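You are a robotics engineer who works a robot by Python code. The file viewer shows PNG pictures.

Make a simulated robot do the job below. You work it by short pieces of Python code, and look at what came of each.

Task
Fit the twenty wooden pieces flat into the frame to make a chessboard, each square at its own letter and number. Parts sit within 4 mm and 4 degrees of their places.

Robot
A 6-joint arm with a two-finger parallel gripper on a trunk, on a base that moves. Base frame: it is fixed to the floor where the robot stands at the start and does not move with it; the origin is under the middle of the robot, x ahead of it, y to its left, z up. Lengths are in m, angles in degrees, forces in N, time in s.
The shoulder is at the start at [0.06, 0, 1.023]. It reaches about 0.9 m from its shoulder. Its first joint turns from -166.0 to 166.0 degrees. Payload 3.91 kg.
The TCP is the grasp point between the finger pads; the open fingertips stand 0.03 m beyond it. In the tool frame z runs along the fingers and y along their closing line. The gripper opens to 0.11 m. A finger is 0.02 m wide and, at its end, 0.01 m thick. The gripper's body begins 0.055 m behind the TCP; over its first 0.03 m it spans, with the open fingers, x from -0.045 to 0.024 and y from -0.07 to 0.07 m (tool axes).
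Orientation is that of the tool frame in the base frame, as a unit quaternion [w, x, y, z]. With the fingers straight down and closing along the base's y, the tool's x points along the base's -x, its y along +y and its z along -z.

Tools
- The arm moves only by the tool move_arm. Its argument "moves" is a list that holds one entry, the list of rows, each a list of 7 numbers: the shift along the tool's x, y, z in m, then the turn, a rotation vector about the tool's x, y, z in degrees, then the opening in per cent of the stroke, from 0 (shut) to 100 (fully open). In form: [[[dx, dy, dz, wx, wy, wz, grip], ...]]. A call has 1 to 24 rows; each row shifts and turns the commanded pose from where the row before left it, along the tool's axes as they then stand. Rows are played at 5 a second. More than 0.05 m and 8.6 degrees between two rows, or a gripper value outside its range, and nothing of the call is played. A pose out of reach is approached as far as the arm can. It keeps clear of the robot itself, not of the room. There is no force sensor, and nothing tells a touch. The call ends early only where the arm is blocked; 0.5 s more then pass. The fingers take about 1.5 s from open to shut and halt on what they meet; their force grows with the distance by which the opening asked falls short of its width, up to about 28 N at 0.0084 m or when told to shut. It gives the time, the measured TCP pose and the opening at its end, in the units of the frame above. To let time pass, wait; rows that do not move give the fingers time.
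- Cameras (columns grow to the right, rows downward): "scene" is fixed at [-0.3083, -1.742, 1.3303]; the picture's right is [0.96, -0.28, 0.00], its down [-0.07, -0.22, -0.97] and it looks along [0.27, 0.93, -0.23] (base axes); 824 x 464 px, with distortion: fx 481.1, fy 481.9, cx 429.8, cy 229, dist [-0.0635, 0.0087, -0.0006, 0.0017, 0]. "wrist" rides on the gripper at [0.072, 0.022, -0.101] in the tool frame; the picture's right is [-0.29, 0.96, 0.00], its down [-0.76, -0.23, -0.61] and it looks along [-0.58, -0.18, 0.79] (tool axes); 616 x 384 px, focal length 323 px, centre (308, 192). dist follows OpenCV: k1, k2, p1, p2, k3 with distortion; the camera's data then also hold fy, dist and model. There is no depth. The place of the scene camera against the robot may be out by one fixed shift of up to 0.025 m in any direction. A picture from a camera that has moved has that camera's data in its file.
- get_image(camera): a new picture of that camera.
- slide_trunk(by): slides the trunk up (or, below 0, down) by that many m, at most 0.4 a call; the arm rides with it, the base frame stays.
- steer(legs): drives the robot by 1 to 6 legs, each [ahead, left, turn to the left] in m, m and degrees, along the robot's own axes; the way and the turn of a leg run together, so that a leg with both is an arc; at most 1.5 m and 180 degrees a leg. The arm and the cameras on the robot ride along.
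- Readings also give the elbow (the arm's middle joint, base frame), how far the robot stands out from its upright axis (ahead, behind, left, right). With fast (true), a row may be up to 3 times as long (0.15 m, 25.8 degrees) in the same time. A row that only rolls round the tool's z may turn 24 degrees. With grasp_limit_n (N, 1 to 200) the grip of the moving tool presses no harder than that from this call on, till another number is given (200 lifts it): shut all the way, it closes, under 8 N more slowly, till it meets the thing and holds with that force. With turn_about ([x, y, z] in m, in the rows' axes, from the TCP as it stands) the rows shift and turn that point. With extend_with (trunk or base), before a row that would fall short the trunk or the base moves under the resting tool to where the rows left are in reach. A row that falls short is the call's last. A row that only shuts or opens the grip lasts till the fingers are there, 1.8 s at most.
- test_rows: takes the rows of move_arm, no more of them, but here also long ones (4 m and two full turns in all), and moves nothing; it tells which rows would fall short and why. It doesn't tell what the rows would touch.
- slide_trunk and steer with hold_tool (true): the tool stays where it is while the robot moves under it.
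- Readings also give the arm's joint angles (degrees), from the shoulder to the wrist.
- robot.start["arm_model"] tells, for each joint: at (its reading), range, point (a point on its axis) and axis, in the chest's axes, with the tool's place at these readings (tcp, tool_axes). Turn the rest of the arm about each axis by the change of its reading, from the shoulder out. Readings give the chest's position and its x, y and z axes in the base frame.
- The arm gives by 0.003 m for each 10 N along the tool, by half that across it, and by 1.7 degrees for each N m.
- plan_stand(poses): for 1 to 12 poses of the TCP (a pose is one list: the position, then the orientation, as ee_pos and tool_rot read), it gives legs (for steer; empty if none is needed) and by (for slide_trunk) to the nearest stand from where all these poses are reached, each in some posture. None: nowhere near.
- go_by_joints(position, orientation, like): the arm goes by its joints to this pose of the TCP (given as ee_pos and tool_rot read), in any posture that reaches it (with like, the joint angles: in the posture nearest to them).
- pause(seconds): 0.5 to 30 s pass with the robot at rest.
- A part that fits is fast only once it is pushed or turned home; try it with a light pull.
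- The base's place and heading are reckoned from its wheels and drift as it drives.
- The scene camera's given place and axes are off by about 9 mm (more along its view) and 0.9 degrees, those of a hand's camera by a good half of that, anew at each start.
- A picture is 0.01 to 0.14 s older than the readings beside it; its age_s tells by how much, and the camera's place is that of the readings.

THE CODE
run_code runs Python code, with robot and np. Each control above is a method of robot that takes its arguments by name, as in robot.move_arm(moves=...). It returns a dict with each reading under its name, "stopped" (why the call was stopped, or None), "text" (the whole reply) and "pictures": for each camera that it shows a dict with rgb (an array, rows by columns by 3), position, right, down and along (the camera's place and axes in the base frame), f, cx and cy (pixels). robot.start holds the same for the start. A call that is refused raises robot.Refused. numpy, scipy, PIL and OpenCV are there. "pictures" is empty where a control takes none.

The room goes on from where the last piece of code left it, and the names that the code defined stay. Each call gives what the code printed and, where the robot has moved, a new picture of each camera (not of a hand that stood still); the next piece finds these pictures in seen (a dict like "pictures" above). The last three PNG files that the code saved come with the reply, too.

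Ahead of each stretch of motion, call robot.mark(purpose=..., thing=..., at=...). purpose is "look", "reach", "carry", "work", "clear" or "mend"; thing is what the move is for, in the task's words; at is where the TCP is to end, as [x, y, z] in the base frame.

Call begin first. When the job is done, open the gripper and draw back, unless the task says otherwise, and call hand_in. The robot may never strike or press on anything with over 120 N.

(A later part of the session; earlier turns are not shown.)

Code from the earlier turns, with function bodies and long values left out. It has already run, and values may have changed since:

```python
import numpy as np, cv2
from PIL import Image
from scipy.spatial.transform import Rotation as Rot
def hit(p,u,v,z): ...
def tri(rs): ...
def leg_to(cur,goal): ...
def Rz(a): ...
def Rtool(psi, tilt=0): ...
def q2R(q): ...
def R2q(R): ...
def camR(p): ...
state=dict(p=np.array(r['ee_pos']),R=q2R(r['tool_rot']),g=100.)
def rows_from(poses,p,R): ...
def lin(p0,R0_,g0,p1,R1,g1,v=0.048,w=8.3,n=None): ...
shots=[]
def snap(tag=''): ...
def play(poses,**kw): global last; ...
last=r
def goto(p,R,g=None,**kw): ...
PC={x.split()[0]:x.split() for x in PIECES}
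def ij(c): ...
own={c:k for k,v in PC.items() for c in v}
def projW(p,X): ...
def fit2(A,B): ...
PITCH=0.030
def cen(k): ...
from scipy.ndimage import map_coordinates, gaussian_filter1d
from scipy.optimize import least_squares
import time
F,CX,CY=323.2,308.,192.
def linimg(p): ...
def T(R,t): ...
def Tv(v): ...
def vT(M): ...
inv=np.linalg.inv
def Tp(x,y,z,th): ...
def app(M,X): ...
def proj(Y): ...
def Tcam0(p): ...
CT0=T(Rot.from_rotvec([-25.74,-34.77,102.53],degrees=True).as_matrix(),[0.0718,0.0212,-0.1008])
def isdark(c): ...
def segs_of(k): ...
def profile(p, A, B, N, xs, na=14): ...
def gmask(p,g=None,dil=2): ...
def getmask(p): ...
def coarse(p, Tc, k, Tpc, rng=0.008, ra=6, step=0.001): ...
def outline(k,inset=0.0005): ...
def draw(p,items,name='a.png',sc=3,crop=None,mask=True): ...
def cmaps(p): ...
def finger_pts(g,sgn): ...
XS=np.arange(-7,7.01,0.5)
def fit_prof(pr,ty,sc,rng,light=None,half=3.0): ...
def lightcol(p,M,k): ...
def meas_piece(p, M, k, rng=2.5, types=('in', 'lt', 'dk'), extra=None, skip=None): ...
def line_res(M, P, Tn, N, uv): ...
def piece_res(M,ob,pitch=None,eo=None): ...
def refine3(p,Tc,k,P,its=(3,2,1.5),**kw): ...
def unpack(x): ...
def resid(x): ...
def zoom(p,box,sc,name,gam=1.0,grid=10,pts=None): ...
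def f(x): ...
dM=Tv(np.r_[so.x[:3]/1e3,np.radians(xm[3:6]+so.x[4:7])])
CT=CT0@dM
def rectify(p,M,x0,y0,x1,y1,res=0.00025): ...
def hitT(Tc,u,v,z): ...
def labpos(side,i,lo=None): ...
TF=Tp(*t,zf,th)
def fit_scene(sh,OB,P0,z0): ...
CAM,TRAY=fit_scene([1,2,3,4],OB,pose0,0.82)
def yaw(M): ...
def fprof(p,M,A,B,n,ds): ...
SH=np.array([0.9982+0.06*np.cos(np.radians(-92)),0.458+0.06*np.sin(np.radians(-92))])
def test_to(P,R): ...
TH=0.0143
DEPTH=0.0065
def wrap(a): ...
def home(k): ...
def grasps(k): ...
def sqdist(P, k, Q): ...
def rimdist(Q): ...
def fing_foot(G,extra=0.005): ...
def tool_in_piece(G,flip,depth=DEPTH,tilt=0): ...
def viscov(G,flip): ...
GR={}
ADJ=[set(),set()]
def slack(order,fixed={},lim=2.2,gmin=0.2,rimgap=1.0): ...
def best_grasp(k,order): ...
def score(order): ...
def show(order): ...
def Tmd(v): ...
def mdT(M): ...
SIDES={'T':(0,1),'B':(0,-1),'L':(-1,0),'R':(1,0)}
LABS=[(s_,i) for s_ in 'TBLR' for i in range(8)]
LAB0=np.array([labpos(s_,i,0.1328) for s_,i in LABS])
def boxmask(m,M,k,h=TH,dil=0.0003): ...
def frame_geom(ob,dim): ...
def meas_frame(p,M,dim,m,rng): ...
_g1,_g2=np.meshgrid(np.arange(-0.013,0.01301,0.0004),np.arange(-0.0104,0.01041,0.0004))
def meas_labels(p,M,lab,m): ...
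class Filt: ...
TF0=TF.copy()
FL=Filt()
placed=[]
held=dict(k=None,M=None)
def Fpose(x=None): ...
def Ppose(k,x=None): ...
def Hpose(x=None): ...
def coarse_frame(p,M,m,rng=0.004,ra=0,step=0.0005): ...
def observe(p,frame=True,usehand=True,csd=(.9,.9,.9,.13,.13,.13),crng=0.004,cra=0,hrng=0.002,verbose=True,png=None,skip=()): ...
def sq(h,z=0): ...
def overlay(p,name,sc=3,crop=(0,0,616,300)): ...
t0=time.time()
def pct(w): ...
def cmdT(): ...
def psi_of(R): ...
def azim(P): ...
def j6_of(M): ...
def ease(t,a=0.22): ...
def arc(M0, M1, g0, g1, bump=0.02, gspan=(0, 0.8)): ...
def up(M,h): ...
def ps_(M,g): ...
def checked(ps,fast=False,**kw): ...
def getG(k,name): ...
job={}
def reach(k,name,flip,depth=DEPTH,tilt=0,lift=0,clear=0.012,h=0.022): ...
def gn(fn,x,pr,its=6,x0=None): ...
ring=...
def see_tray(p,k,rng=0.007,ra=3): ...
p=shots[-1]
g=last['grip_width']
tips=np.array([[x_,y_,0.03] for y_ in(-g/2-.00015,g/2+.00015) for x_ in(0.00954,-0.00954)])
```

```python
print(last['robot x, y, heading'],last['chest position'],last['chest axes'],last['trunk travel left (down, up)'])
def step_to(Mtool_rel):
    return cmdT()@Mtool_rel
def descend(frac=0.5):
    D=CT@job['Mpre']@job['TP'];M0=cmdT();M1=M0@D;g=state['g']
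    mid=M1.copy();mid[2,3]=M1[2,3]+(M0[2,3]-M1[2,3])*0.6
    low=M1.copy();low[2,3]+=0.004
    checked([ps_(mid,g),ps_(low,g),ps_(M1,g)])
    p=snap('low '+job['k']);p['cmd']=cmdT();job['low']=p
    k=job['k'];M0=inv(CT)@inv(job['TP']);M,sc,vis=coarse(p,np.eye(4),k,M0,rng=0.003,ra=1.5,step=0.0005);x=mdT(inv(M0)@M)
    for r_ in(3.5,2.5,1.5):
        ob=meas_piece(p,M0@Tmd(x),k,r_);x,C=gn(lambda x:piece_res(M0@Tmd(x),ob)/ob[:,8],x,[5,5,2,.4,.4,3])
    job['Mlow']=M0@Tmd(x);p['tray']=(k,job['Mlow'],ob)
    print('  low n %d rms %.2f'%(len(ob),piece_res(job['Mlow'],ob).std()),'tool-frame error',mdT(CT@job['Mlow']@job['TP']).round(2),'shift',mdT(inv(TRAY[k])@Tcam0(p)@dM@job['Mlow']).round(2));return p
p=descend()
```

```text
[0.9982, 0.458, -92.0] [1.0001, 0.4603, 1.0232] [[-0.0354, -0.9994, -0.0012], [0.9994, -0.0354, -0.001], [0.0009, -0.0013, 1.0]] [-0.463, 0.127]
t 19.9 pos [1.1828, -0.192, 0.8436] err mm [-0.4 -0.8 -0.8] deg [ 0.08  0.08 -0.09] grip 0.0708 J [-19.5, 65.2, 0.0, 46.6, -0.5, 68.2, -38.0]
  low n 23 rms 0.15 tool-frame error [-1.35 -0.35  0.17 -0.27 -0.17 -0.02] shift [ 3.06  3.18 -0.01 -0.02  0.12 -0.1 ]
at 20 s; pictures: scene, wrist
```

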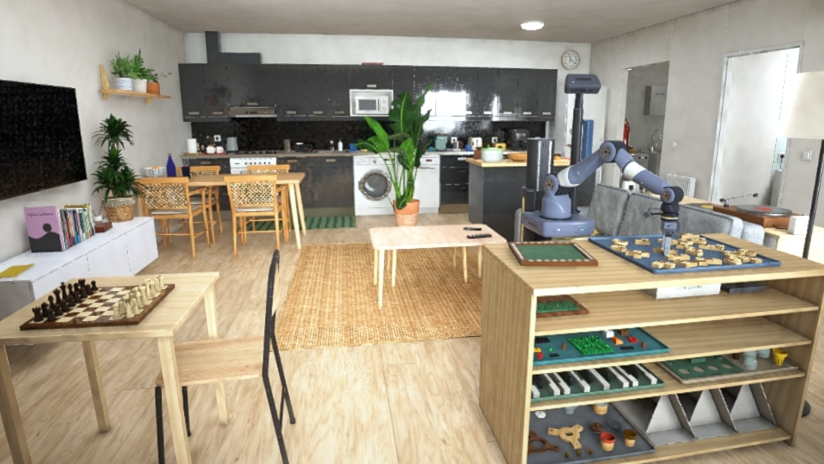

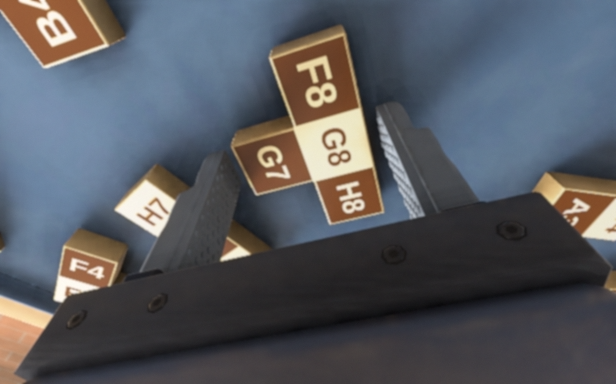

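```python
def close(force=20):
    k=job['k'];play([ps_(cmdT(),0)],grasp_limit_n=force)
    w=last['grip_width'];assert abs(w-job['G']['w'])<0.004,w
    held.update(k=k,M=inv(CT)@inv(job['TP']))
    FL.add('H',mdT(inv(held['M'])@job['Mlow']),[1.5,1.5,1,.7,.7,1])
    p=snap('closed '+k);p['cmd']=cmdT();observe(p,frame=False);job['closed']=p
    print('  in tool',mdT(CT@Hpose()@job['TP']).round(2));return p
def target(k,off,h,x=None):
    # wanted pose of the piece in the frame: offsets (mm, mm, deg), bottom h above the floor
    hm=home(k);return Tp(hm[0]+off[0]/1e3,hm[1]+off[1]/1e3,FL.g('zp')[0]/1e3+h,off[2] if len(off)>2 else 0)
BIAS=np.zeros(3)
def carry(off,h=0.020):
    k=job['k'];M0=cmdT();M1=Fpose()@target(k,off,h)@inv(CT@Hpose());M1[:3,3]+=BIAS
    robot.mark(purpose='carry',thing='wooden piece '+'-'.join(PC[k]),at=up(M1,-h)[:3,3].round(4).tolist())
    ps,fast=arc(up(M0,0.030),M1,0,0,bump=0.025)
    checked([ps_(up(M0,0.008),0),ps_(up(M0,0.030),0)]+ps,fast)
    FL.noise('H',[.15,.15,.15,.2,.2,.1])
    return look('hover')
def rel(p): 
    k=job['k'];return mdT(inv(target(k,(0,0),0))@inv(p['MF'])@p['H'])
def look(tag,png='a.png',**kw):
    p=snap(tag+' '+job['k']);p['cmd']=cmdT();observe(p,png=png,**kw);job['p']=p
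    if held['k']: print('  piece from home',rel(p).round(2))
    return p
close()
p=carry((-1.5,-1.5),0.016)
print(FL.g('F').round(2),FL.g('dim').round(2),FL.sd('dim').round(2))
```

```text
t 20.9 pos [1.1814, -0.1919, 0.8446] err mm [-1.8 -0.7  0.2] deg [ 0.23 -0.2  -0.05] grip 0.0588 J [-19.4, 65.3, 0.0, 46.4, -0.1, 68.3, -38.3]
  obs {'held': (19, 0.3)} dC [0. 0. 0. 0. 0. 0.] ('H', array([ 1.41, -0.36, -0.08,  0.23, -0.1 ,  0.  ]), array([0.11, 0.05, 0.22, 0.28, 0.2 , 0.09]))
  in tool [-1.37 -0.45  0.11 -0.23 -0.1  -0.  ]
t 24.5 pos [0.81, -0.0179, 0.868] err mm [1.4 0.1 1.1] deg [0.3  0.03 0.04] grip 0.0586 J [22.1, 42.1, 0.0, 88.4, -0.3, 49.5, -100.3]
  obs {'held': (18, 0.3), 'edges': (10, 0.2), 'labels': (2, 0.1)} dC [-0.62  0.47  0.13 -0.07 -0.08 -0.04] ('H', array([ 1.38, -0.35, -0.  ,  0.28, -0.05, -0.02]), array([0.09, 0.04, 0.17, 0.23, 0.17, 0.08]))
  piece from home [-1.03 -3.19 15.46  0.21  0.01 -0.03]
[-0.21  1.33 -0.08  0.07  0.08 -0.17] [120.6  145.15   6.92] [0.26 0.29 0.29]
at 25 s; pictures: scene, wrist, a.png
```

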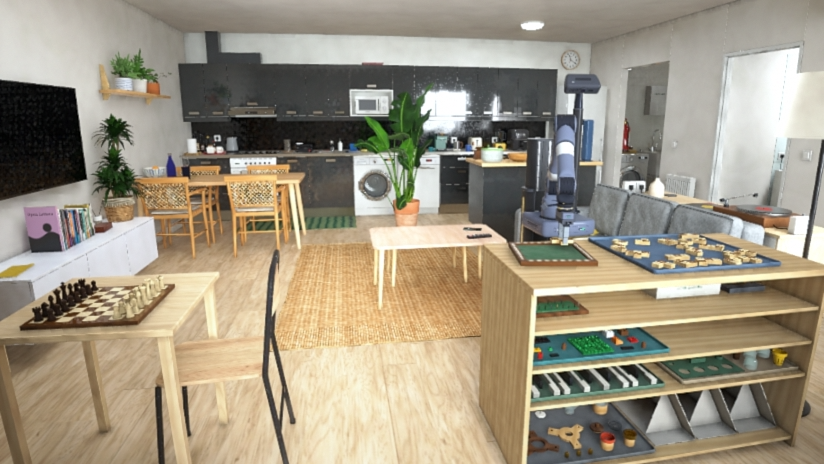

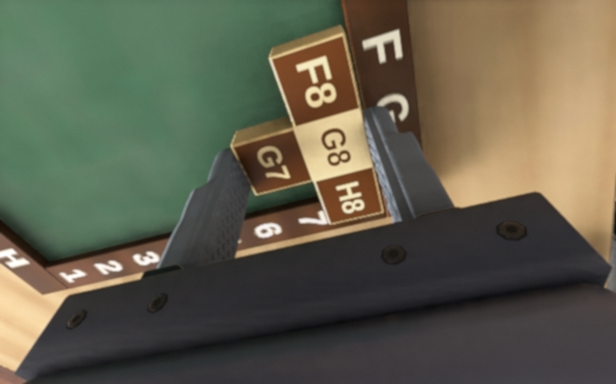

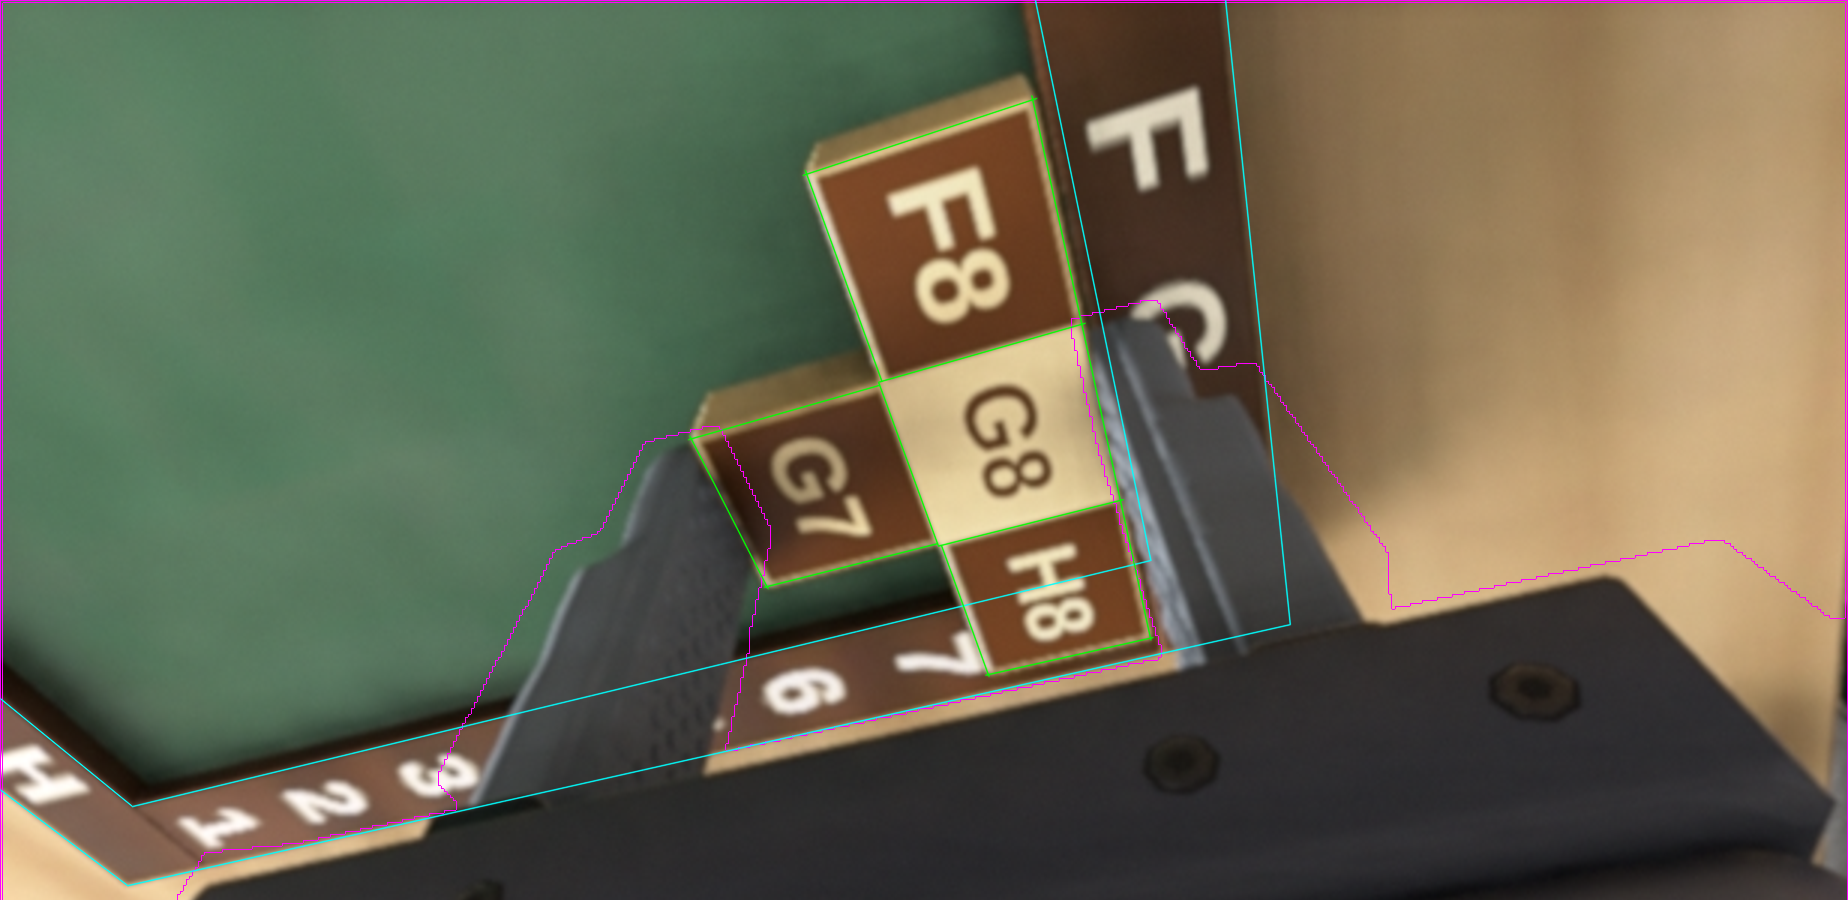

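```python
def hit_tool(u,v,x):
    d=CT[:3,:3]@np.array([(u-CX)/F,(v-CY)/F,1]);return CT[:3,3]+d*(x-CT[0,3])/d[0]
for uv in[(441,88),(447,90),(466,112),(484,112),(495,119),(560,182),(175,163),(168,170),(155,195),(139,204),(130,217),(90,285)]: print(uv,(hit_tool(*uv,0.0095)*1e3-[0,np.sign(uv[0]-300)*55,0]).round(1))
a,b=shots[-3],shots[-2]
for box in[(20,0,120,65),(110,160,185,235),(55,225,125,285),(530,165,612,200)]:
    A,B=[linimg(q)[box[1]:box[3],box[0]:box[2],1].astype(np.float32) for q in(a,b)]
    w=np.eye(2,3,dtype=np.float32);cv2.findTransformECC(A,B,w,cv2.MOTION_TRANSLATION);print(box,w[:,2].round(2))
print(mdT(inv(Tcam0(a))@Tcam0(b)).round(2))
for q in shots[-4:]:
    print(q['tag'],'cam-derived tool vs cmd',mdT(inv(q['cmd'])@Tcam0(q)@inv(CT0)).round(2),'ee vs cmd',mdT(inv(q['cmd'])@T(q2R(q['read']['tool_rot']),q['read']['ee_pos'])).round(2))
```

```text
(441, 88) [ 9.5  8.3 29.1]
(447, 90) [ 9.5  9.6 25.7]
(466, 112) [9.5 8.8 4.2]
(484, 112) [ 9.5 13.5  0.9]
(495, 119) [ 9.5 14.3 -5.3]
(560, 182) [  9.5  13.4 -40.6]
(175, 163) [ 9.5 -7.  30.2]
(168, 170) [ 9.5 -8.8 24.8]
(155, 195) [ 9.5 -7.4  4.9]
(139, 204) [  9.5 -13.4   1.1]
(130, 217) [  9.5 -13.7  -6.9]
(90, 285) [  9.5 -11.9 -39.7]
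(20, 0, 120, 65) [ 0.85 -0.73]
(110, 160, 185, 235) [2.38 0.25]
(55, 225, 125, 285) [ 0.6  -0.07]
(530, 165, 612, 200) [-0.14 -1.7 ]
[-0.56  0.5   0.51 -0.1   0.21  0.19]
pre F8 cam-derived tool vs cmd [-1.31 -2.21 -0.53 -0.35 -0.11  0.04] ee vs cmd [-1.62 -1.52  0.58 -0.36 -0.01  0.01]
low F8 cam-derived tool vs cmd [ 1.57 -1.24  0.41 -0.06  0.15  0.16] ee vs cmd [-0.14 -0.82  0.85 -0.02  0.12  0.09]
closed F8 cam-derived tool vs cmd [ 0.75 -1.59  0.38 -0.3  -0.04  0.18] ee vs cmd [ 1.08 -1.54 -0.14 -0.31 -0.04  0.05]
hover F8 cam-derived tool vs cmd [-0.15  0.06  0.31 -0.31  0.05 -0.  ] ee vs cmd [-1.35  0.39 -1.07 -0.29  0.1  -0.04]
at 25 s; pictures: none, as the robot has not moved
```

```python
BODY=np.array([[0,384],[10,372],[46,325],[68,294],[537,190.5],[545,193],[612,265],[616,262],[616,384]]).astype(np.int32)
def gmask(p,g=None,dil=1,ztop=None):
    if g is None: g=p['read']['grip_width']
    m=np.zeros((384,616),np.uint8); cv2.fillPoly(m,[BODY],1)
    for sg in(-1,1):
        for (z0,z1,y0,y1,hw) in[(0.0301 if ztop is None else ztop,-0.045,-0.0002,0.003,0.0097),(0.0301,0.0,0.002,0.0098,0.0100),(0.0025,-0.045,0.002,0.0146,0.0102),(-0.0405,-0.055,0.002,0.020,0.0115)]:
            P=[[x_,sg*(g/2+y_),z_] for x_ in(-hw,hw) for y_ in(y0,y1) for z_ in(z0,z1)]
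            cv2.fillConvexPoly(m,cv2.convexHull(np.round(proj(app(inv(CT),P))).astype(np.int32)),1)
    m=cv2.dilate(m,np.ones((2*dil+1,2*dil+1),np.uint8))
    m[:1]=1;m[:,:1]=1;m[:,-1:]=1
    return m
def servo(off,h,g=0,rot=True):
    # tool-frame step that takes the held piece from where the last picture saw it to the wanted pose
    p=job['p'];D=CT@p['MF']@target(job['k'],off,h)@inv(p['H'])@inv(CT);return cmdT()@D
def move(*Ms,g=None):
    return checked([ps_(M,state['g'] if g is None else g) for M in Ms])
FL.drop('C');p=look('hover',png=None)
M1=servo((-1.5,-1.5),0.003);move(up(M1,0.008),up(M1,0.002),M1)
p=look('in',png='a.png');print(FL.g('dim').round(2),FL.sd('dim').round(2))
time.sleep(1.0);p=look('in',png=None)
```

```text
obs {'held': (18, 0.3), 'edges': (18, 0.2), 'labels': (4, 0.2)} dC [-0.34  0.36  0.   -0.05 -0.06 -0.04] ('H', array([ 1.37, -0.35,  0.02,  0.29, -0.04, -0.03]), array([0.07, 0.03, 0.14, 0.19, 0.14, 0.07]))
  piece from home [-1.1  -3.01 15.49  0.22  0.04 -0.03]
t 25.4 pos [0.8082, -0.0172, 0.8544] err mm [-0.3 -0.9 -0.1] deg [0.07 0.07 0.12] grip 0.0586 J [22.3, 43.4, 0.0, 89.1, -0.2, 47.0, -100.5]
  obs {'held': (18, 0.4), 'edges': (12, 0.3), 'labels': (2, 0.2)} dC [-1.35  1.09  0.86 -0.08 -0.01  0.02] ('H', array([ 1.35, -0.35,  0.04,  0.31, -0.02, -0.02]), array([0.06, 0.03, 0.12, 0.16, 0.12, 0.06]))
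  piece from home [-2.09 -2.51  2.39 -0.19  0.1   0.02]
[120.56 145.05   6.99] [0.21 0.24 0.15]
  obs {'held': (18, 0.4), 'edges': (12, 0.3), 'labels': (2, 0.2)} dC [-1.06  0.86  0.66 -0.07 -0.01  0.02] ('H', array([ 1.34, -0.34,  0.06,  0.32, -0.01, -0.01]), array([0.06, 0.02, 0.11, 0.14, 0.11, 0.05]))
  piece from home [-2.18 -2.29  2.52 -0.18  0.11  0.02]
at 25 s; pictures: scene, wrist, a.png
```

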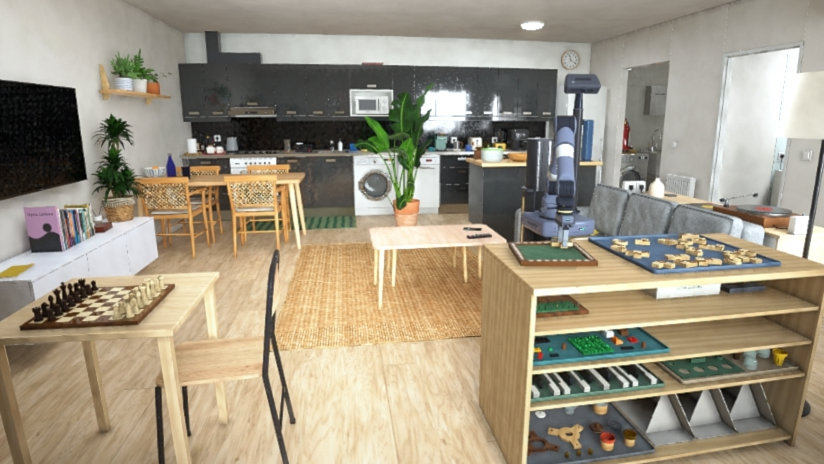

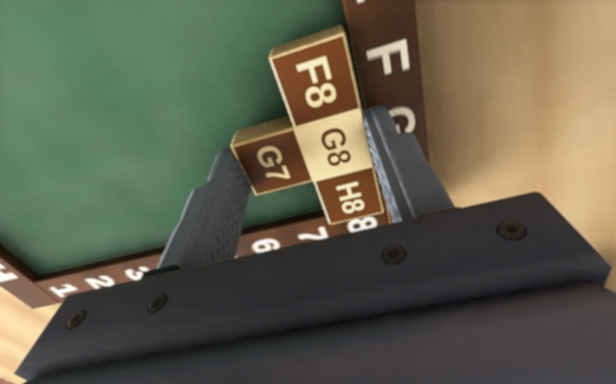

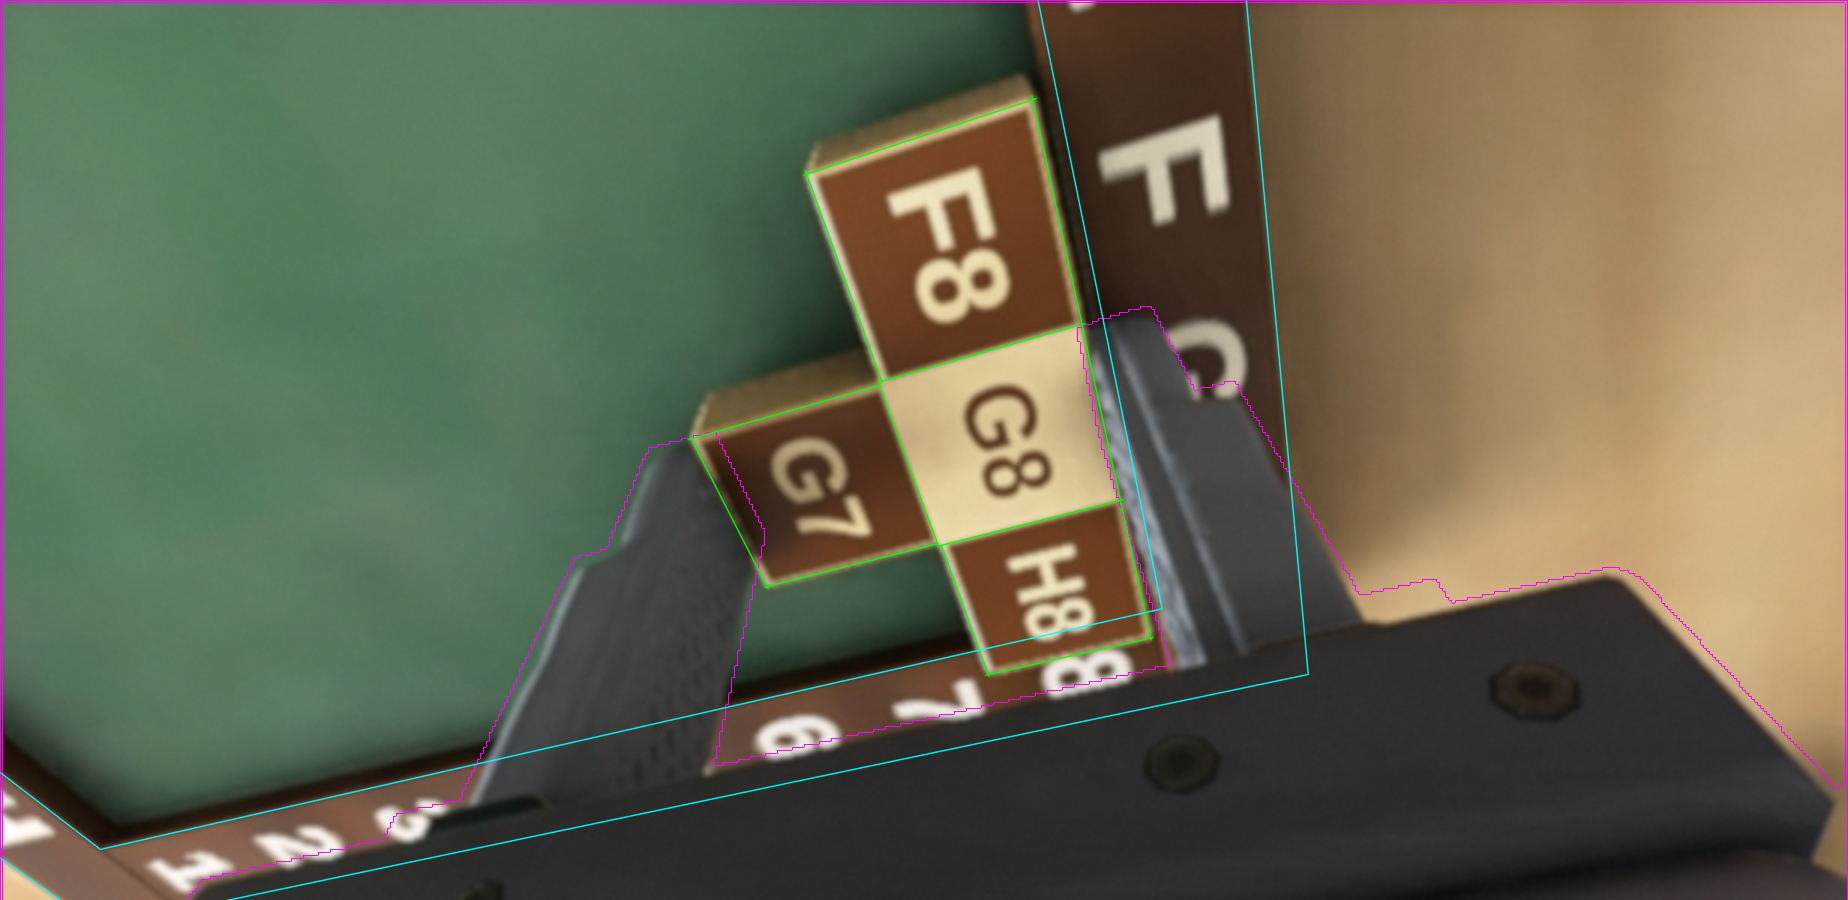

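```python
FL.x[FL.ix['zp']]=7.3;FL.P[FL.ix['zp'],FL.ix['zp']]=0.5**2
def relsd(p):
    k=job['k'];Tc0=Tcam0(p)@dM
    f=lambda x:mdT(inv(target(k,(0,0),0))@inv(Fpose(x))@Tc0@Tmd(FL.g('C',x))@Hpose(x)@Tp(0,0,-TH,0))
    ids=np.r_[FL.ix['F'],FL.ix['C'],FL.ix['H']];J=[]
    for i in ids: y=FL.x.copy();y[i]+=.01;J.append((f(y)-f(FL.x))/.01)
    J=np.array(J).T;return np.sqrt(np.diag(J@FL.P[np.ix_(ids,ids)]@J.T))
def rel(p):
    # bottom centre of the held piece from its home on the floor
    B=Tp(0,0,-TH,0);return mdT(inv(target(job['k'],(0,0),0)@B)@inv(p['MF'])@p['H']@B)
def look(tag,png='a.png',**kw):
    p=snap(tag+' '+job['k']);p['cmd']=cmdT();observe(p,png=png,**kw);job['p']=p
    if held['k']: p['rel']=rel(p);print('  piece from home',p['rel'].round(2),'sd',relsd(p).round(2))
    return p
def servo(off,h):
    # shift and yaw only
    p=job['p'];r_=rel(p);k=job['k'];M=cmdT();W=Fpose()[:3,:3]
    d=W@np.array([off[0]-r_[0],off[1]-r_[1],h*1e3-r_[2]])/1e3;da=(off[2] if len(off)>2 else 0)-r_[5]
    c=app(M@CT@p['H'],[0,0,-TH]);return T(np.eye(3),c+d)@T(Rz(da),[0,0,0])@T(np.eye(3),-c)@M
print(rel(p).round(2),relsd(p).round(2))
M1=servo((0.7,0.7),0.0);move(up(M1,0.0015),M1)
p=look('down',png='a.png')
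```

```text
[-2.21 -2.34  3.52 -0.18  0.11  0.02] [0.4  0.61 0.56 0.18 0.2  0.09]
t 26.1 pos [0.8122, -0.0155, 0.8511] err mm [ 0.1 -1.4  0.2] deg [-0.26  0.22 -0.08] grip 0.0586 J [22.0, 43.3, 0.0, 89.9, -0.1, 46.1, -100.1]
  obs {'held': (19, 0.4), 'edges': (11, 0.2), 'labels': (2, 0.1)} dC [ 0.34 -0.36 -0.66  0.    0.02 -0.  ] ('H', array([ 1.34, -0.35,  0.06,  0.33, -0.  , -0.01]), array([0.05, 0.02, 0.1 , 0.13, 0.1 , 0.04]))
  piece from home [ 0.66 -0.7   1.31 -0.37  0.11 -0.13] sd [0.43 0.62 0.65 0.17 0.2  0.11]
at 26 s; pictures: scene, wrist, a.png
```

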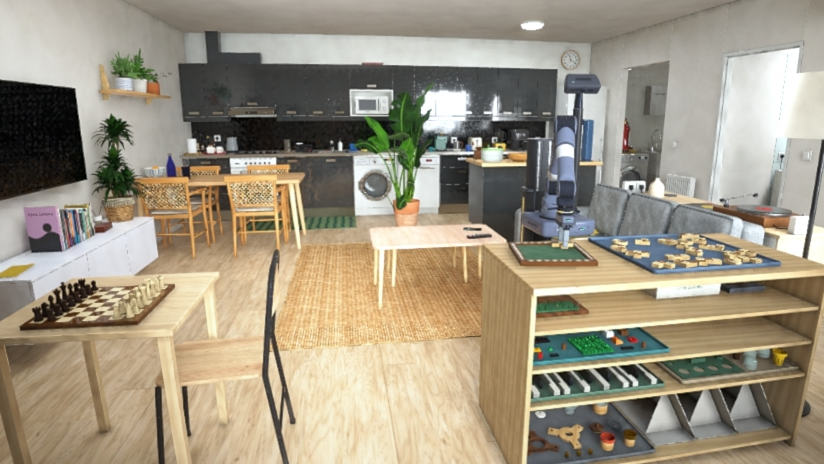

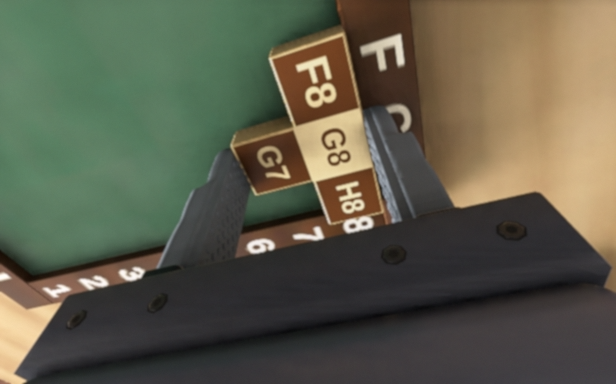

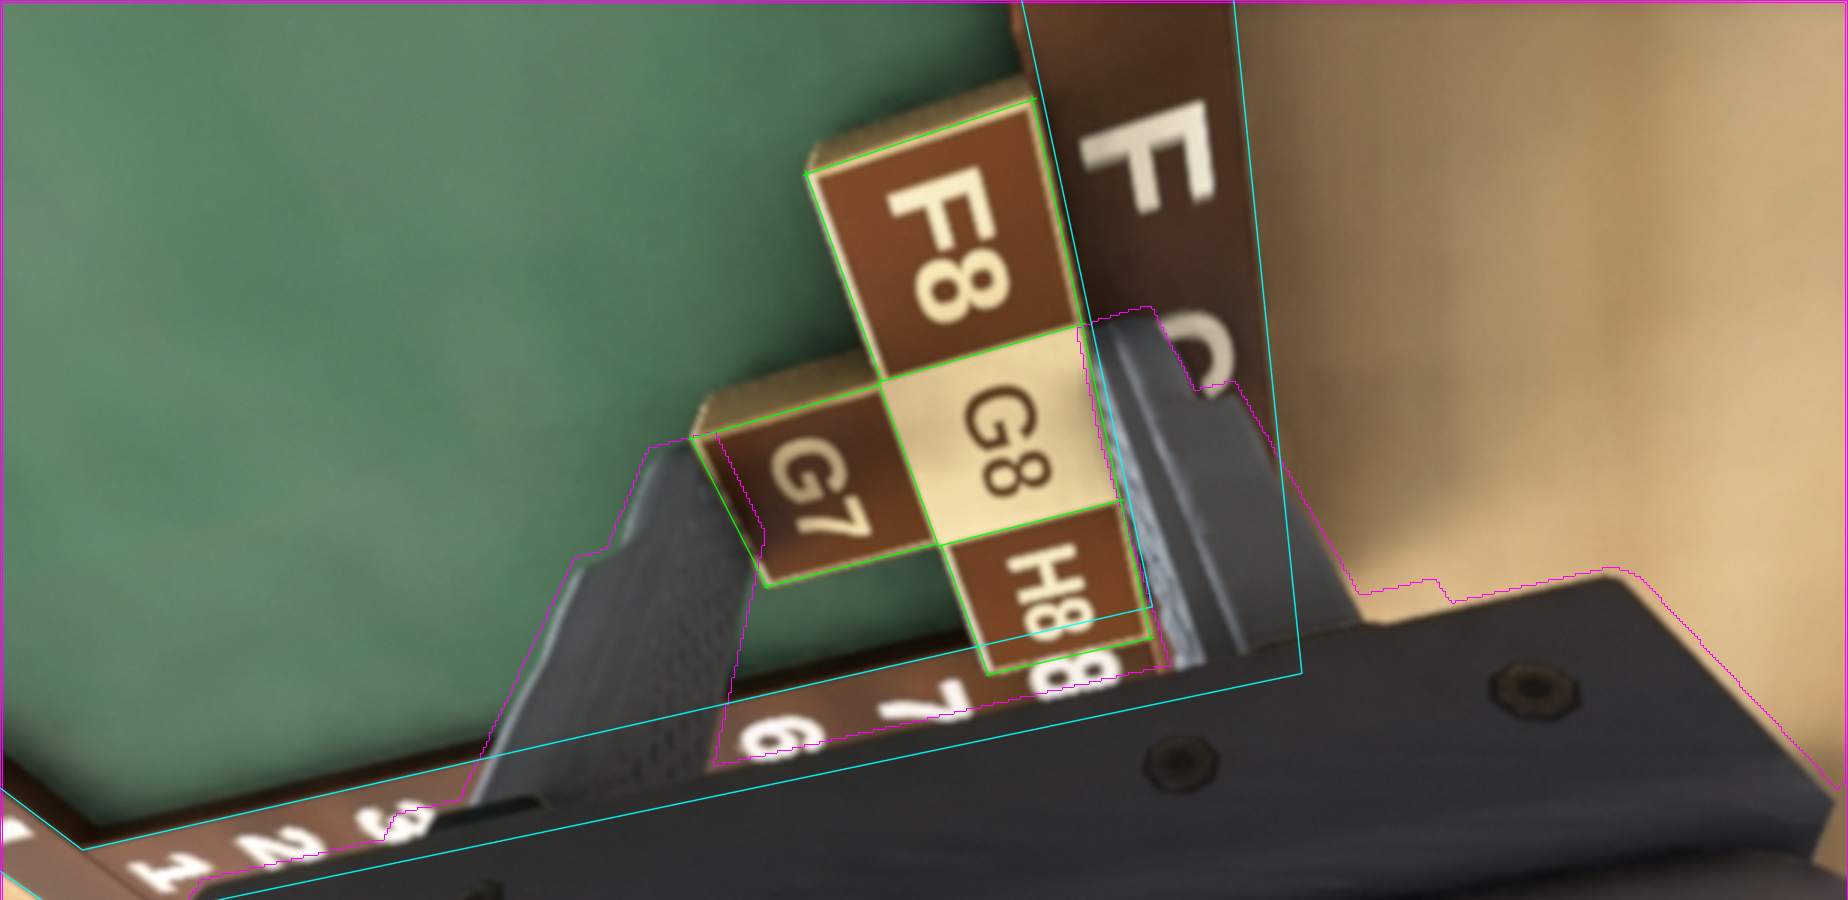

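```python
print(p['fob'].round(2));M=p['MF'];print(inv(M)[:3,3])
n=np.array([0,1.]);t=np.array([-1.,0])
for r_,z in[(0.1455,0),(0.1205,0)]:
  for tc in(-0.03,-0.05):
    A,B=app(M,[np.r_[n*r_+t*(tc-.01),z],np.r_[n*r_+t*(tc+.01),z]]);pr,mid,nn,sc,Ld,G=profile(p,A,B,M[:3,:2]@n,XS,na=24);print(mid,sc);print((pr.T*1000).round().astype(int));print(fit_prof(pr,'any',sc,2,half=2.5))
zoom(p,(290,0,470,240),5,'a.png',0.7,grid=0);
```

```text
[[  1.     0.     0.    -0.13  43.66 305.45   0.15]
 [  1.     0.     2.    -0.1   51.87 277.31   0.31]
 [  1.     0.     2.    -0.08  76.74 271.61   0.31]
 [  1.     0.     2.    -0.06 102.49 265.71   0.31]
 [  1.     0.     2.    -0.04 129.17 259.61   0.31]
 [  1.     0.     2.     0.06 278.31 225.66   0.31]
 [  1.     0.     3.    -0.1   58.38 268.79   0.55]
 [  1.     0.     3.    -0.08  82.74 263.2    0.55]
 [  1.     0.     3.    -0.06 107.92 257.3    0.54]
 [  1.     0.     3.    -0.04 133.99 251.28   0.54]
 [  1.     0.     3.     0.06 279.21 217.41   0.55]]
[0.00405866 0.11456474 0.13574332]
[412.00474053  -0.84887025] 2.8742781620010778
[[ 67  68  68  67  65  63  62  63  68  75  81  87  92  97 102 106 109 112 114 116 118 119 120 121 123 124 125 126 127]
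 [ 27  27  27  26  26  25  26  29  33  39  44  49  53  57  60  64  67  69  70  71  73  73  74  74  75  76  77  78  79]
 [ 10  10  10  10  10  10  10  11  14  17  20  22  24  25  27  28  29  30  31  31  32  33  33  33  34  34  34  35  35]]
None
[417.52581877  54.81029706] 2.6168434423297904
[[ 64  64  63  61  59  57  58  65  77  93 109 120 128 132 135 136 137 138 138 138 138 138 139 139 140 141 142 144 145]
 [ 26  26  26  25  24  24  26  31  41  53  64  72  77  79  81  82  82  82  82  82  82  82  83  83  84  84  85  86  87]
 [ 11  11  11  11  10  10  11  13  18  24  29  33  35  35  35  35  35  36  36  35  35  35  36  36  36  36  37  37  38]]
None
[344.69417583  21.85254904] 2.7154897356275516
[[120 132 153 179 205 220 220 207 183 156 129 106  88  77  70  68  67  68  69  70  72  73  74  75  76  76  77  77  77]
 [ 75  83  98 116 135 144 141 126 105  82  62  46  36  30  27  26  27  27  28  29  29  30  30  31  31  31  31  31  31]
 [ 31  35  42  52  62  68  66  58  46  34  25  17  13  11  10  10  10  11  11  12  12  12  12  12  12  12  12  12  12]]
None
[355.86313021  73.62963217] 2.480580875337127
[[160 184 235 308 384 439 445 397 318 226 144  85  47  28  21  19  19  20  21  22  24  25  26  27  27  28  28  29  29]
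 [ 55  74 113 170 234 285 298 269 214 147  89  49  24  12   8   7   7   8   8   9  10  10  11  11  11  11  12  12  12]
 [ 14  22  40  71 107 138 147 132 102  67  37  18   7   3   2   2   2   3   3   3   4   4   4   5   5   5   5   5   5]]
None
at 26 s; pictures: a.png
```

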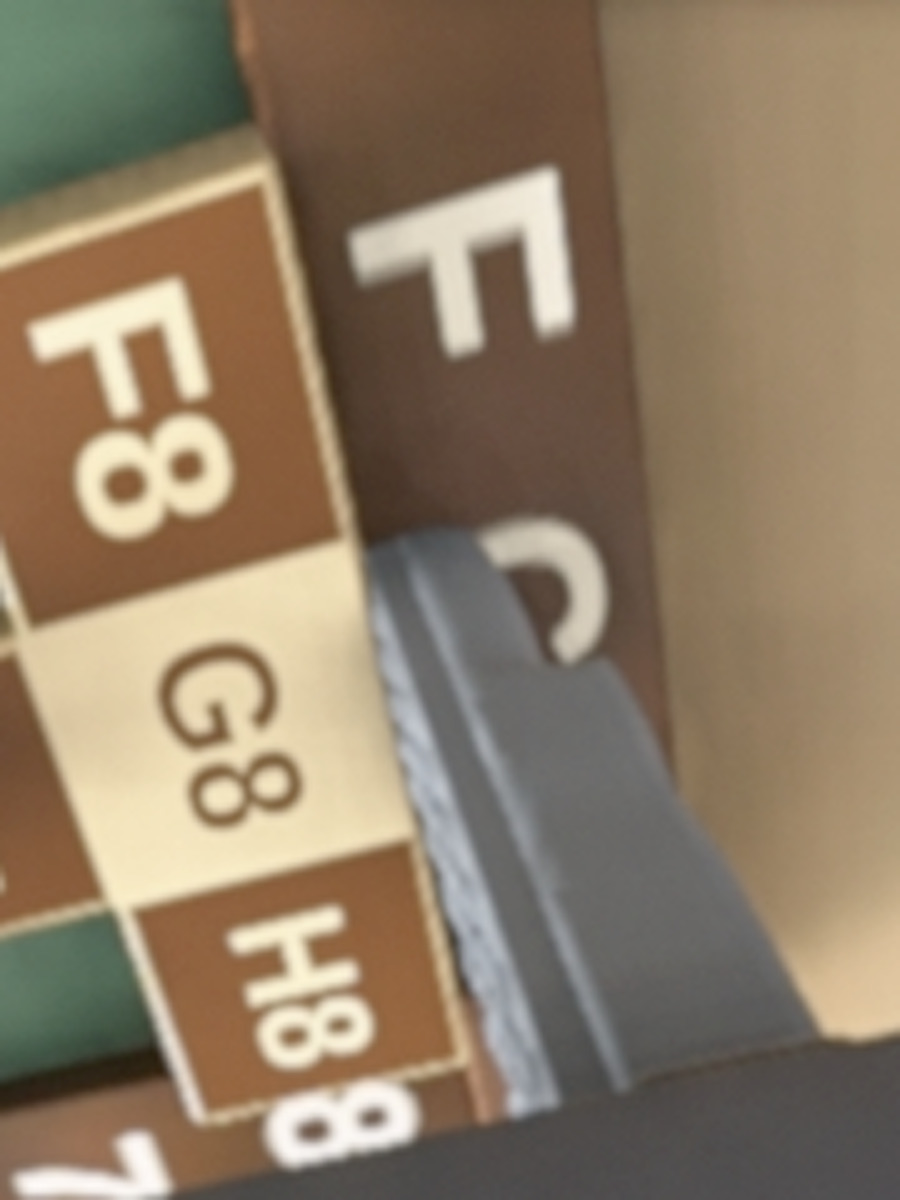

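```python
def meas_frame(p,M,dim,m,rng):
    a,b,d=dim/1e3;cam=inv(M)[:3,3];out=[]
    for n in SIDES.values():
        n=np.array(n,float);t=np.array([-n[1],n[0]]);cn=cam[:2]@n
        tys=[]
        if cn<b-0.004: tys.append((0,b,0))
        if cn>a+0.002: tys.append((1,a,0))
        else: tys+=[(2,a,0),(3,a,-d)]
        for ty,r_,z in tys:
            for tc in np.arange(-0.133,0.134,0.014) if ty==0 else np.arange(-0.105,0.106,0.014):
                A,B=app(M,[np.r_[n*r_+t*(tc-.007),z],np.r_[n*r_+t*(tc+.007),z]])
                if min(A[2],B[2])<0.03: continue
                u=proj((A+B)/2)
                if not(0<u[0]<616 and 0<u[1]<384) or m[int(u[1]),int(u[0])]: continue
                pr,mid,nn,sc,Ld,G=profile(p,A,B,M[:3,:2]@n,XS,na=20)
                if ty>=2 and abs((proj((A+B)/2+M[:3,2]*d)-u)@nn)<5: continue
                g=G[:,np.abs(XS)<=2.5].round().astype(int)
                if g[...,0].min()<1 or g[...,0].max()>614 or g[...,1].min()<1 or g[...,1].max()>382 or m[g[...,1],g[...,0]].any() or sc<0.55: continue
                sn=np.linalg.norm(pr[np.abs(XS)<=3].max(0))+0.02
                f=fit_prof(pr/sn,'any',sc,rng if ty<2 else min(rng,2.2),half=2.5)
                if f is None or f[1]>0.08 or f[2]<0.2: continue
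                co=f[3]
                if ty==0 and co[1,1]<1.6*co[0,1]: continue
                if ty==1 and not(co[1,0]/co[1,1]>1.3*co[0,0]/co[0,1]): continue
                if ty==2 and co[1,0]<co[0,0]: continue
                if ty==3 and not(co[1,0]/(co[1,1]+1e-3)>1.3*co[0,0]/(co[0,1]+1e-3)): continue
                out.append([*n,ty,tc,*(mid+nn*f[0]),[0.14,0.2,0.25,0.5][ty]+2*f[1]])
    return np.array(out).reshape(-1,7)
_w={'T':np.meshgrid(np.arange(-0.0108,0.01081,0.0004),np.arange(-0.0104,0.01041,0.0004)),'L':np.meshgrid(np.arange(-0.0088,0.00881,0.0004),np.arange(-0.0112,0.01121,0.0004))}
def meas_labels(p,M,lab,m):
    L=linimg(p);out=[]
    for q,(s_,i) in enumerate(LABS):
        c=LAB0[q];Y=app(M,np.r_[c,0])
        if Y[2]<0.03: continue
        u=proj(Y)
        if not(0<u[0]<616 and 0<u[1]<384): continue
        gx,gy=_w['T' if s_ in'TB' else'L'];X=np.stack([c[0]+gx,c[1]+gy,0*gx],-1)
        uv=proj(app(M,X));g=uv.round().astype(int)
        if g[...,0].min()<1 or g[...,0].max()>614 or g[...,1].min()<1 or g[...,1].max()>382 or m[g[...,1],g[...,0]].any(): continue
        sc=np.linalg.svd(np.array([uv[0,1]-uv[0,0],uv[1,0]-uv[0,0]])/0.4)[1].min()
        if sc<0.6: continue
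        v=map_coordinates(L[...,2],[uv[...,1],uv[...,0]],order=1);bg=np.percentile(v,20);w=np.clip(v-bg-0.02,0,None)
        if w.max()<0.15: continue
        if sc>1.3:   # even out shading over a large label
            loc_=cv2.GaussianBlur(cv2.dilate(w.astype(np.float32),np.ones((15,15),np.uint8)),(0,0),4);w=w/np.maximum(loc_,0.5*w.max())
        ce=(X*w[...,None]).sum((0,1))/w.sum()
        edge=max(w[0].mean(),w[-1].mean(),w[:,0].mean(),w[:,-1].mean())/w.mean()
        out.append([q,*proj(app(M,ce)),0.25+0.08*sc+1.5*edge])
    return np.array(out).reshape(-1,4)
def fresh():
    global FL
    FL=Filt();FL.add('F',np.zeros(6),[3,3,2,.15,.15,1]);FL.add('dim',[120.5,145.5,7],[.4,.4,1]);FL.add('lab',np.zeros(64),0.12);FL.add('zp',7.3,0.5)
    I=FL.ix['lab']
    for q,(s_,i) in enumerate(LABS):
        for q2,(s2,i2) in enumerate(LABS):
            same=(s_ in'TB')==(s2 in'TB')
            for a in(0,1):
                if same and i==i2: FL.P[I[2*q+a],I[2*q2+a]]+=1.0**2
                for b in(0,1): FL.P[I[2*q+a],I[2*q2+b]]+=0.5**2*SIDES[s_][a]*SIDES[s2][b]
LAB0=np.array([labpos(s_,i,0.133) for s_,i in LABS])
for q in shots: q.pop('mask',None)
print([(i,q['tag']) for i,q in enumerate(shots)])
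fresh();held['k']=None
for i in(0,1,4): observe(shots[i])
held['k']='F8';FL.add('H',mdT(inv(held['M'])@job['Mlow']),[1.5,1.5,1,.7,.7,1]);observe(shots[7],frame=False);FL.noise('H',[.15,.15,.15,.2,.2,.1])
for i in(8,10,12):
    q=observe(shots[i]);q['rel']=rel(q);print(q['tag'],q['rel'].round(2),relsd(q).round(2),FL.g('dim').round(2),FL.g('F').round(2))
overlay(q,'a.png');print(q['fob'][:,:4].round(3).tolist())
```

```text
[(0, 'stand1'), (1, 'tray1'), (2, 'tray2'), (3, 'tray3'), (4, 'tray4'), (5, 'pre F8'), (6, 'low F8'), (7, 'closed F8'), (8, 'hover F8'), (9, 'hover F8'), (10, 'in F8'), (11, 'in F8'), (12, 'down F8')]
  obs {'edges': (27, 0.7), 'labels': (10, 0.2)} dC [ 0.08  0.08 -0.09 -0.02 -0.01 -0.02] 
  obs {'edges': (16, 0.8), 'labels': (2, 0.6)} dC [-0.04 -0.04 -0.1  -0.   -0.03  0.01] 
  obs {'edges': (13, 0.9), 'labels': (8, 0.2)} dC [-0.07  0.24 -0.23 -0.04 -0.03  0.05] 
  obs {'held': (19, 0.3)} dC [0. 0. 0. 0. 0. 0.] ('H', array([ 1.41, -0.36, -0.08,  0.23, -0.1 ,  0.  ]), array([0.11, 0.05, 0.22, 0.28, 0.2 , 0.09]))
  obs {'held': (18, 0.3), 'edges': (32, 0.2), 'labels': (8, 0.7)} dC [-0.5   0.31  0.01 -0.07 -0.11 -0.04] ('H', array([ 1.38, -0.35, -0.  ,  0.28, -0.05, -0.02]), array([0.09, 0.04, 0.17, 0.23, 0.17, 0.08]))
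hover F8 [-1.1  -2.5  16.78  0.18  0.07 -0.04] [0.33 0.21 0.44 0.25 0.24 0.11] [120.79 145.28   7.1 ] [-0.34  0.8  -0.47  0.07  0.04 -0.18]
  obs {'held': (18, 0.4), 'edges': (25, 0.2), 'labels': (2, 0.2)} dC [-1.17  0.98  0.71 -0.1  -0.06  0.03] ('H', array([ 1.36, -0.35,  0.04,  0.3 , -0.02, -0.01]), array([0.07, 0.03, 0.14, 0.19, 0.14, 0.06]))
in F8 [-2.05 -2.11  3.65 -0.21  0.12 -0.01] [0.28 0.2  0.41 0.2  0.21 0.09] [120.79 145.27   7.07] [-0.66  1.45 -0.48  0.07  0.08 -0.17]
  obs {'held': (19, 0.4), 'edges': (24, 0.2), 'labels': (2, 0.2)} dC [ 0.46 -0.28 -0.53 -0.01 -0.    0.  ] ('H', array([ 1.35, -0.35,  0.05,  0.32, -0.01, -0.01]), array([0.06, 0.03, 0.12, 0.16, 0.12, 0.05]))
down F8 [ 0.84 -0.03  1.4  -0.37  0.13 -0.14] [0.28 0.2  0.42 0.18 0.2  0.08] [120.8  145.27   7.06] [-0.58  1.25 -0.54  0.08  0.08 -0.16]
[[0.0, 1.0, 0.0, -0.077], [0.0, 1.0, 0.0, -0.063], [0.0, 1.0, 0.0, -0.049], [0.0, -1.0, 0.0, 0.133], [0.0, -1.0, 3.0, 0.105], [1.0, 0.0, 0.0, -0.133], [1.0, 0.0, 2.0, -0.105], [1.0, 0.0, 2.0, -0.091], [1.0, 0.0, 2.0, -0.077], [1.0, 0.0, 2.0, -0.063], [1.0, 0.0, 2.0, -0.049], [1.0, 0.0, 2.0, -0.035], [1.0, 0.0, 2.0, 0.049], [1.0, 0.0, 2.0, 0.063], [1.0, 0.0, 2.0, 0.077], [1.0, 0.0, 3.0, -0.105], [1.0, 0.0, 3.0, -0.091], [1.0, 0.0, 3.0, -0.077], [1.0, 0.0, 3.0, -0.063], [1.0, 0.0, 3.0, -0.049], [1.0, 0.0, 3.0, -0.035], [1.0, 0.0, 3.0, 0.049], [1.0, 0.0, 3.0, 0.063], [1.0, 0.0, 3.0, 0.077]]
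at 26 s; pictures: a.png
```

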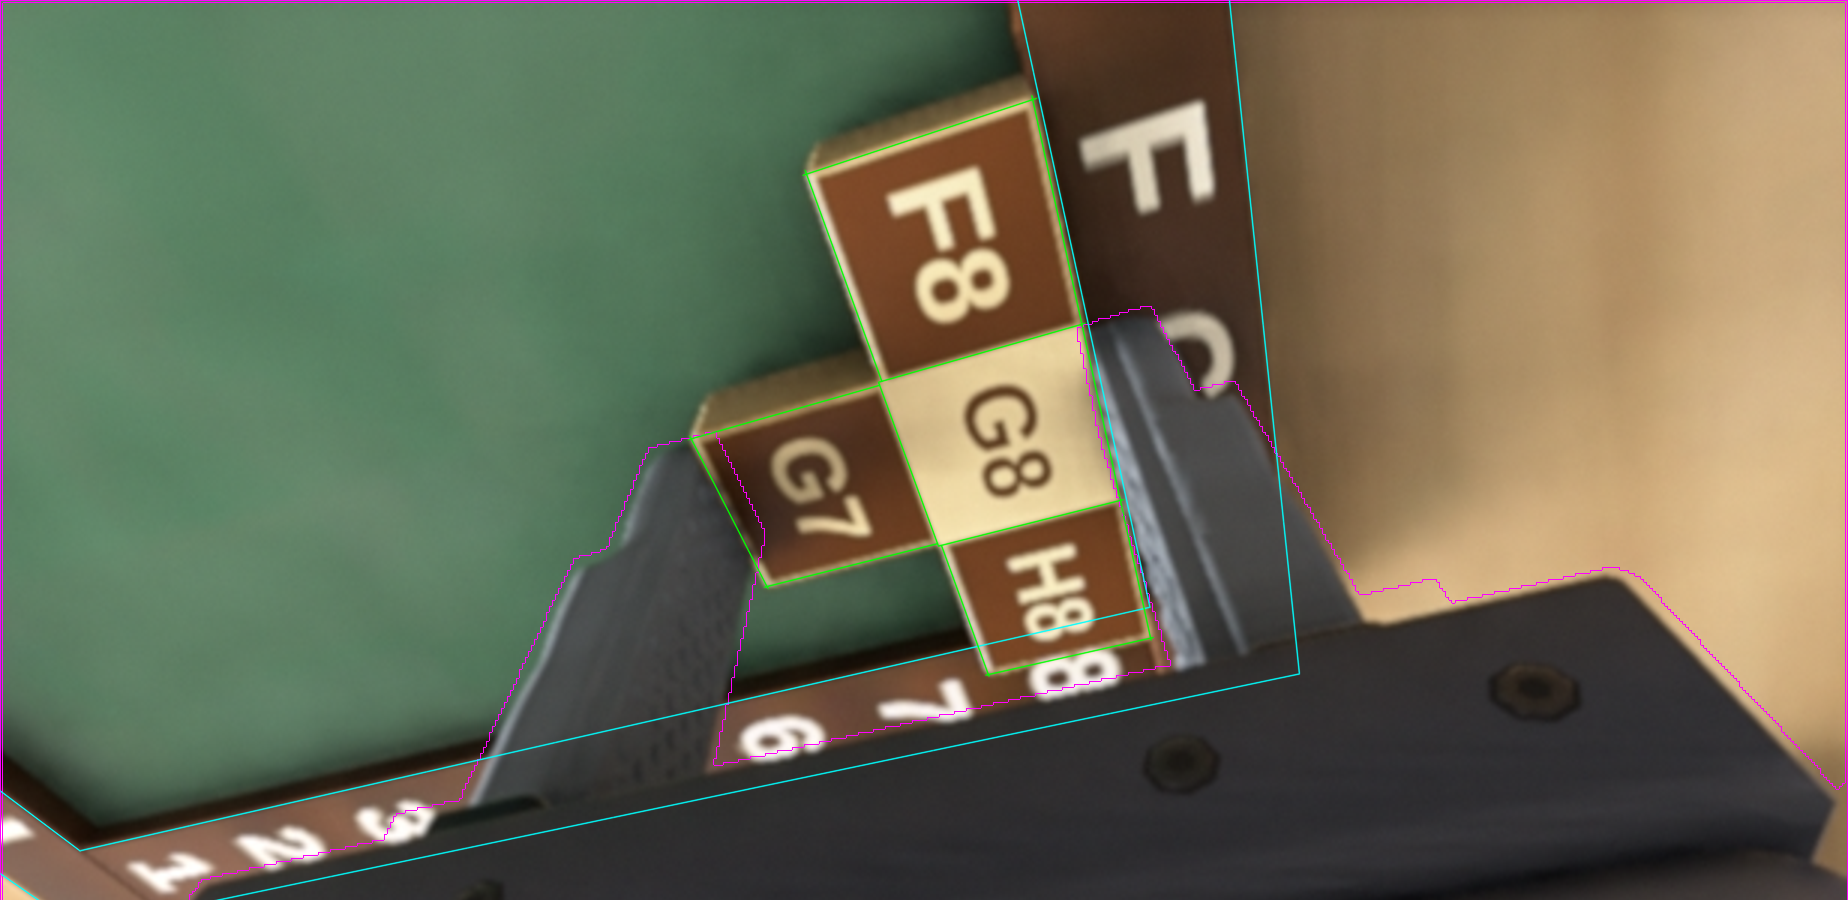

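```python
def free_pose(p,k):
    # 6-DOF pose of a laid piece in this picture, from its home on the floor
    M0=p['MF']@Ppose(k);x=np.zeros(6)
    for r_ in(3.5,2.5,1.5):
        ob=meas_piece(p,M0@Tmd(x),k,r_);x,C=gn(lambda x:piece_res(M0@Tmd(x),ob)/ob[:,8],x,[3,3,4,3,3,3])
    return mdT(inv(target(k,(0,0),0))@Ppose(k)@Tmd(x)),np.sqrt(np.diag(C)),len(ob),piece_res(M0@Tmd(x),ob).std()
def release(extra=0.008,png='a.png'):
    k=job['k'];r_=job['p']['rel'];robot.mark(purpose='clear',thing='wooden piece '+'-'.join(PC[k]),at=up(cmdT(),0.02)[:3,3].round(4).tolist())
    play([ps_(cmdT(),pct(job['G']['w']+extra))])
    held['k']=None;FL.drop('H');FL.add(k,[r_[0],r_[1],r_[5]],[.7,.7,.7])
    for o in placed:
        if any((o,k) in A or (k,o) in A for A in ADJ): FL.noise(o,[.3,.3,.25])
    placed.append(k);p=look('released',png=png)
    e,sd_,n,rms=free_pose(p,k);print('  laid',k,FL.g(k).round(2),'free fit',e.round(2),sd_.round(2),n,round(rms,2),'zp',FL.g('zp').round(2));return p
p=release()
print(FL.g('dim').round(2),FL.sd('zp'))
```

```text
t 27.0 pos [0.8122, -0.0153, 0.8505] err mm [ 0.1 -1.2 -0.4] deg [ 0.41  0.02 -0.08] grip 0.0665 J [21.9, 43.5, 0.0, 89.6, -0.3, 46.8, -100.0]
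  obs {'edges': (21, 0.2), 'labels': (2, 0.3), 'F8': (22, 1.0)} dC [-0.24  0.21 -0.2  -0.02 -0.02  0.05] 
  laid F8 [ 1.03 -0.06 -0.15] free fit [ 1.03 -0.06  0.01  0.16  0.02 -0.13] [0.11 0.04 0.21 0.29 0.27 0.08] 22 0.18 zp [7.23]
[120.81 145.29   7.07] [0.34548504]
at 27 s; pictures: scene, wrist, a.png
```

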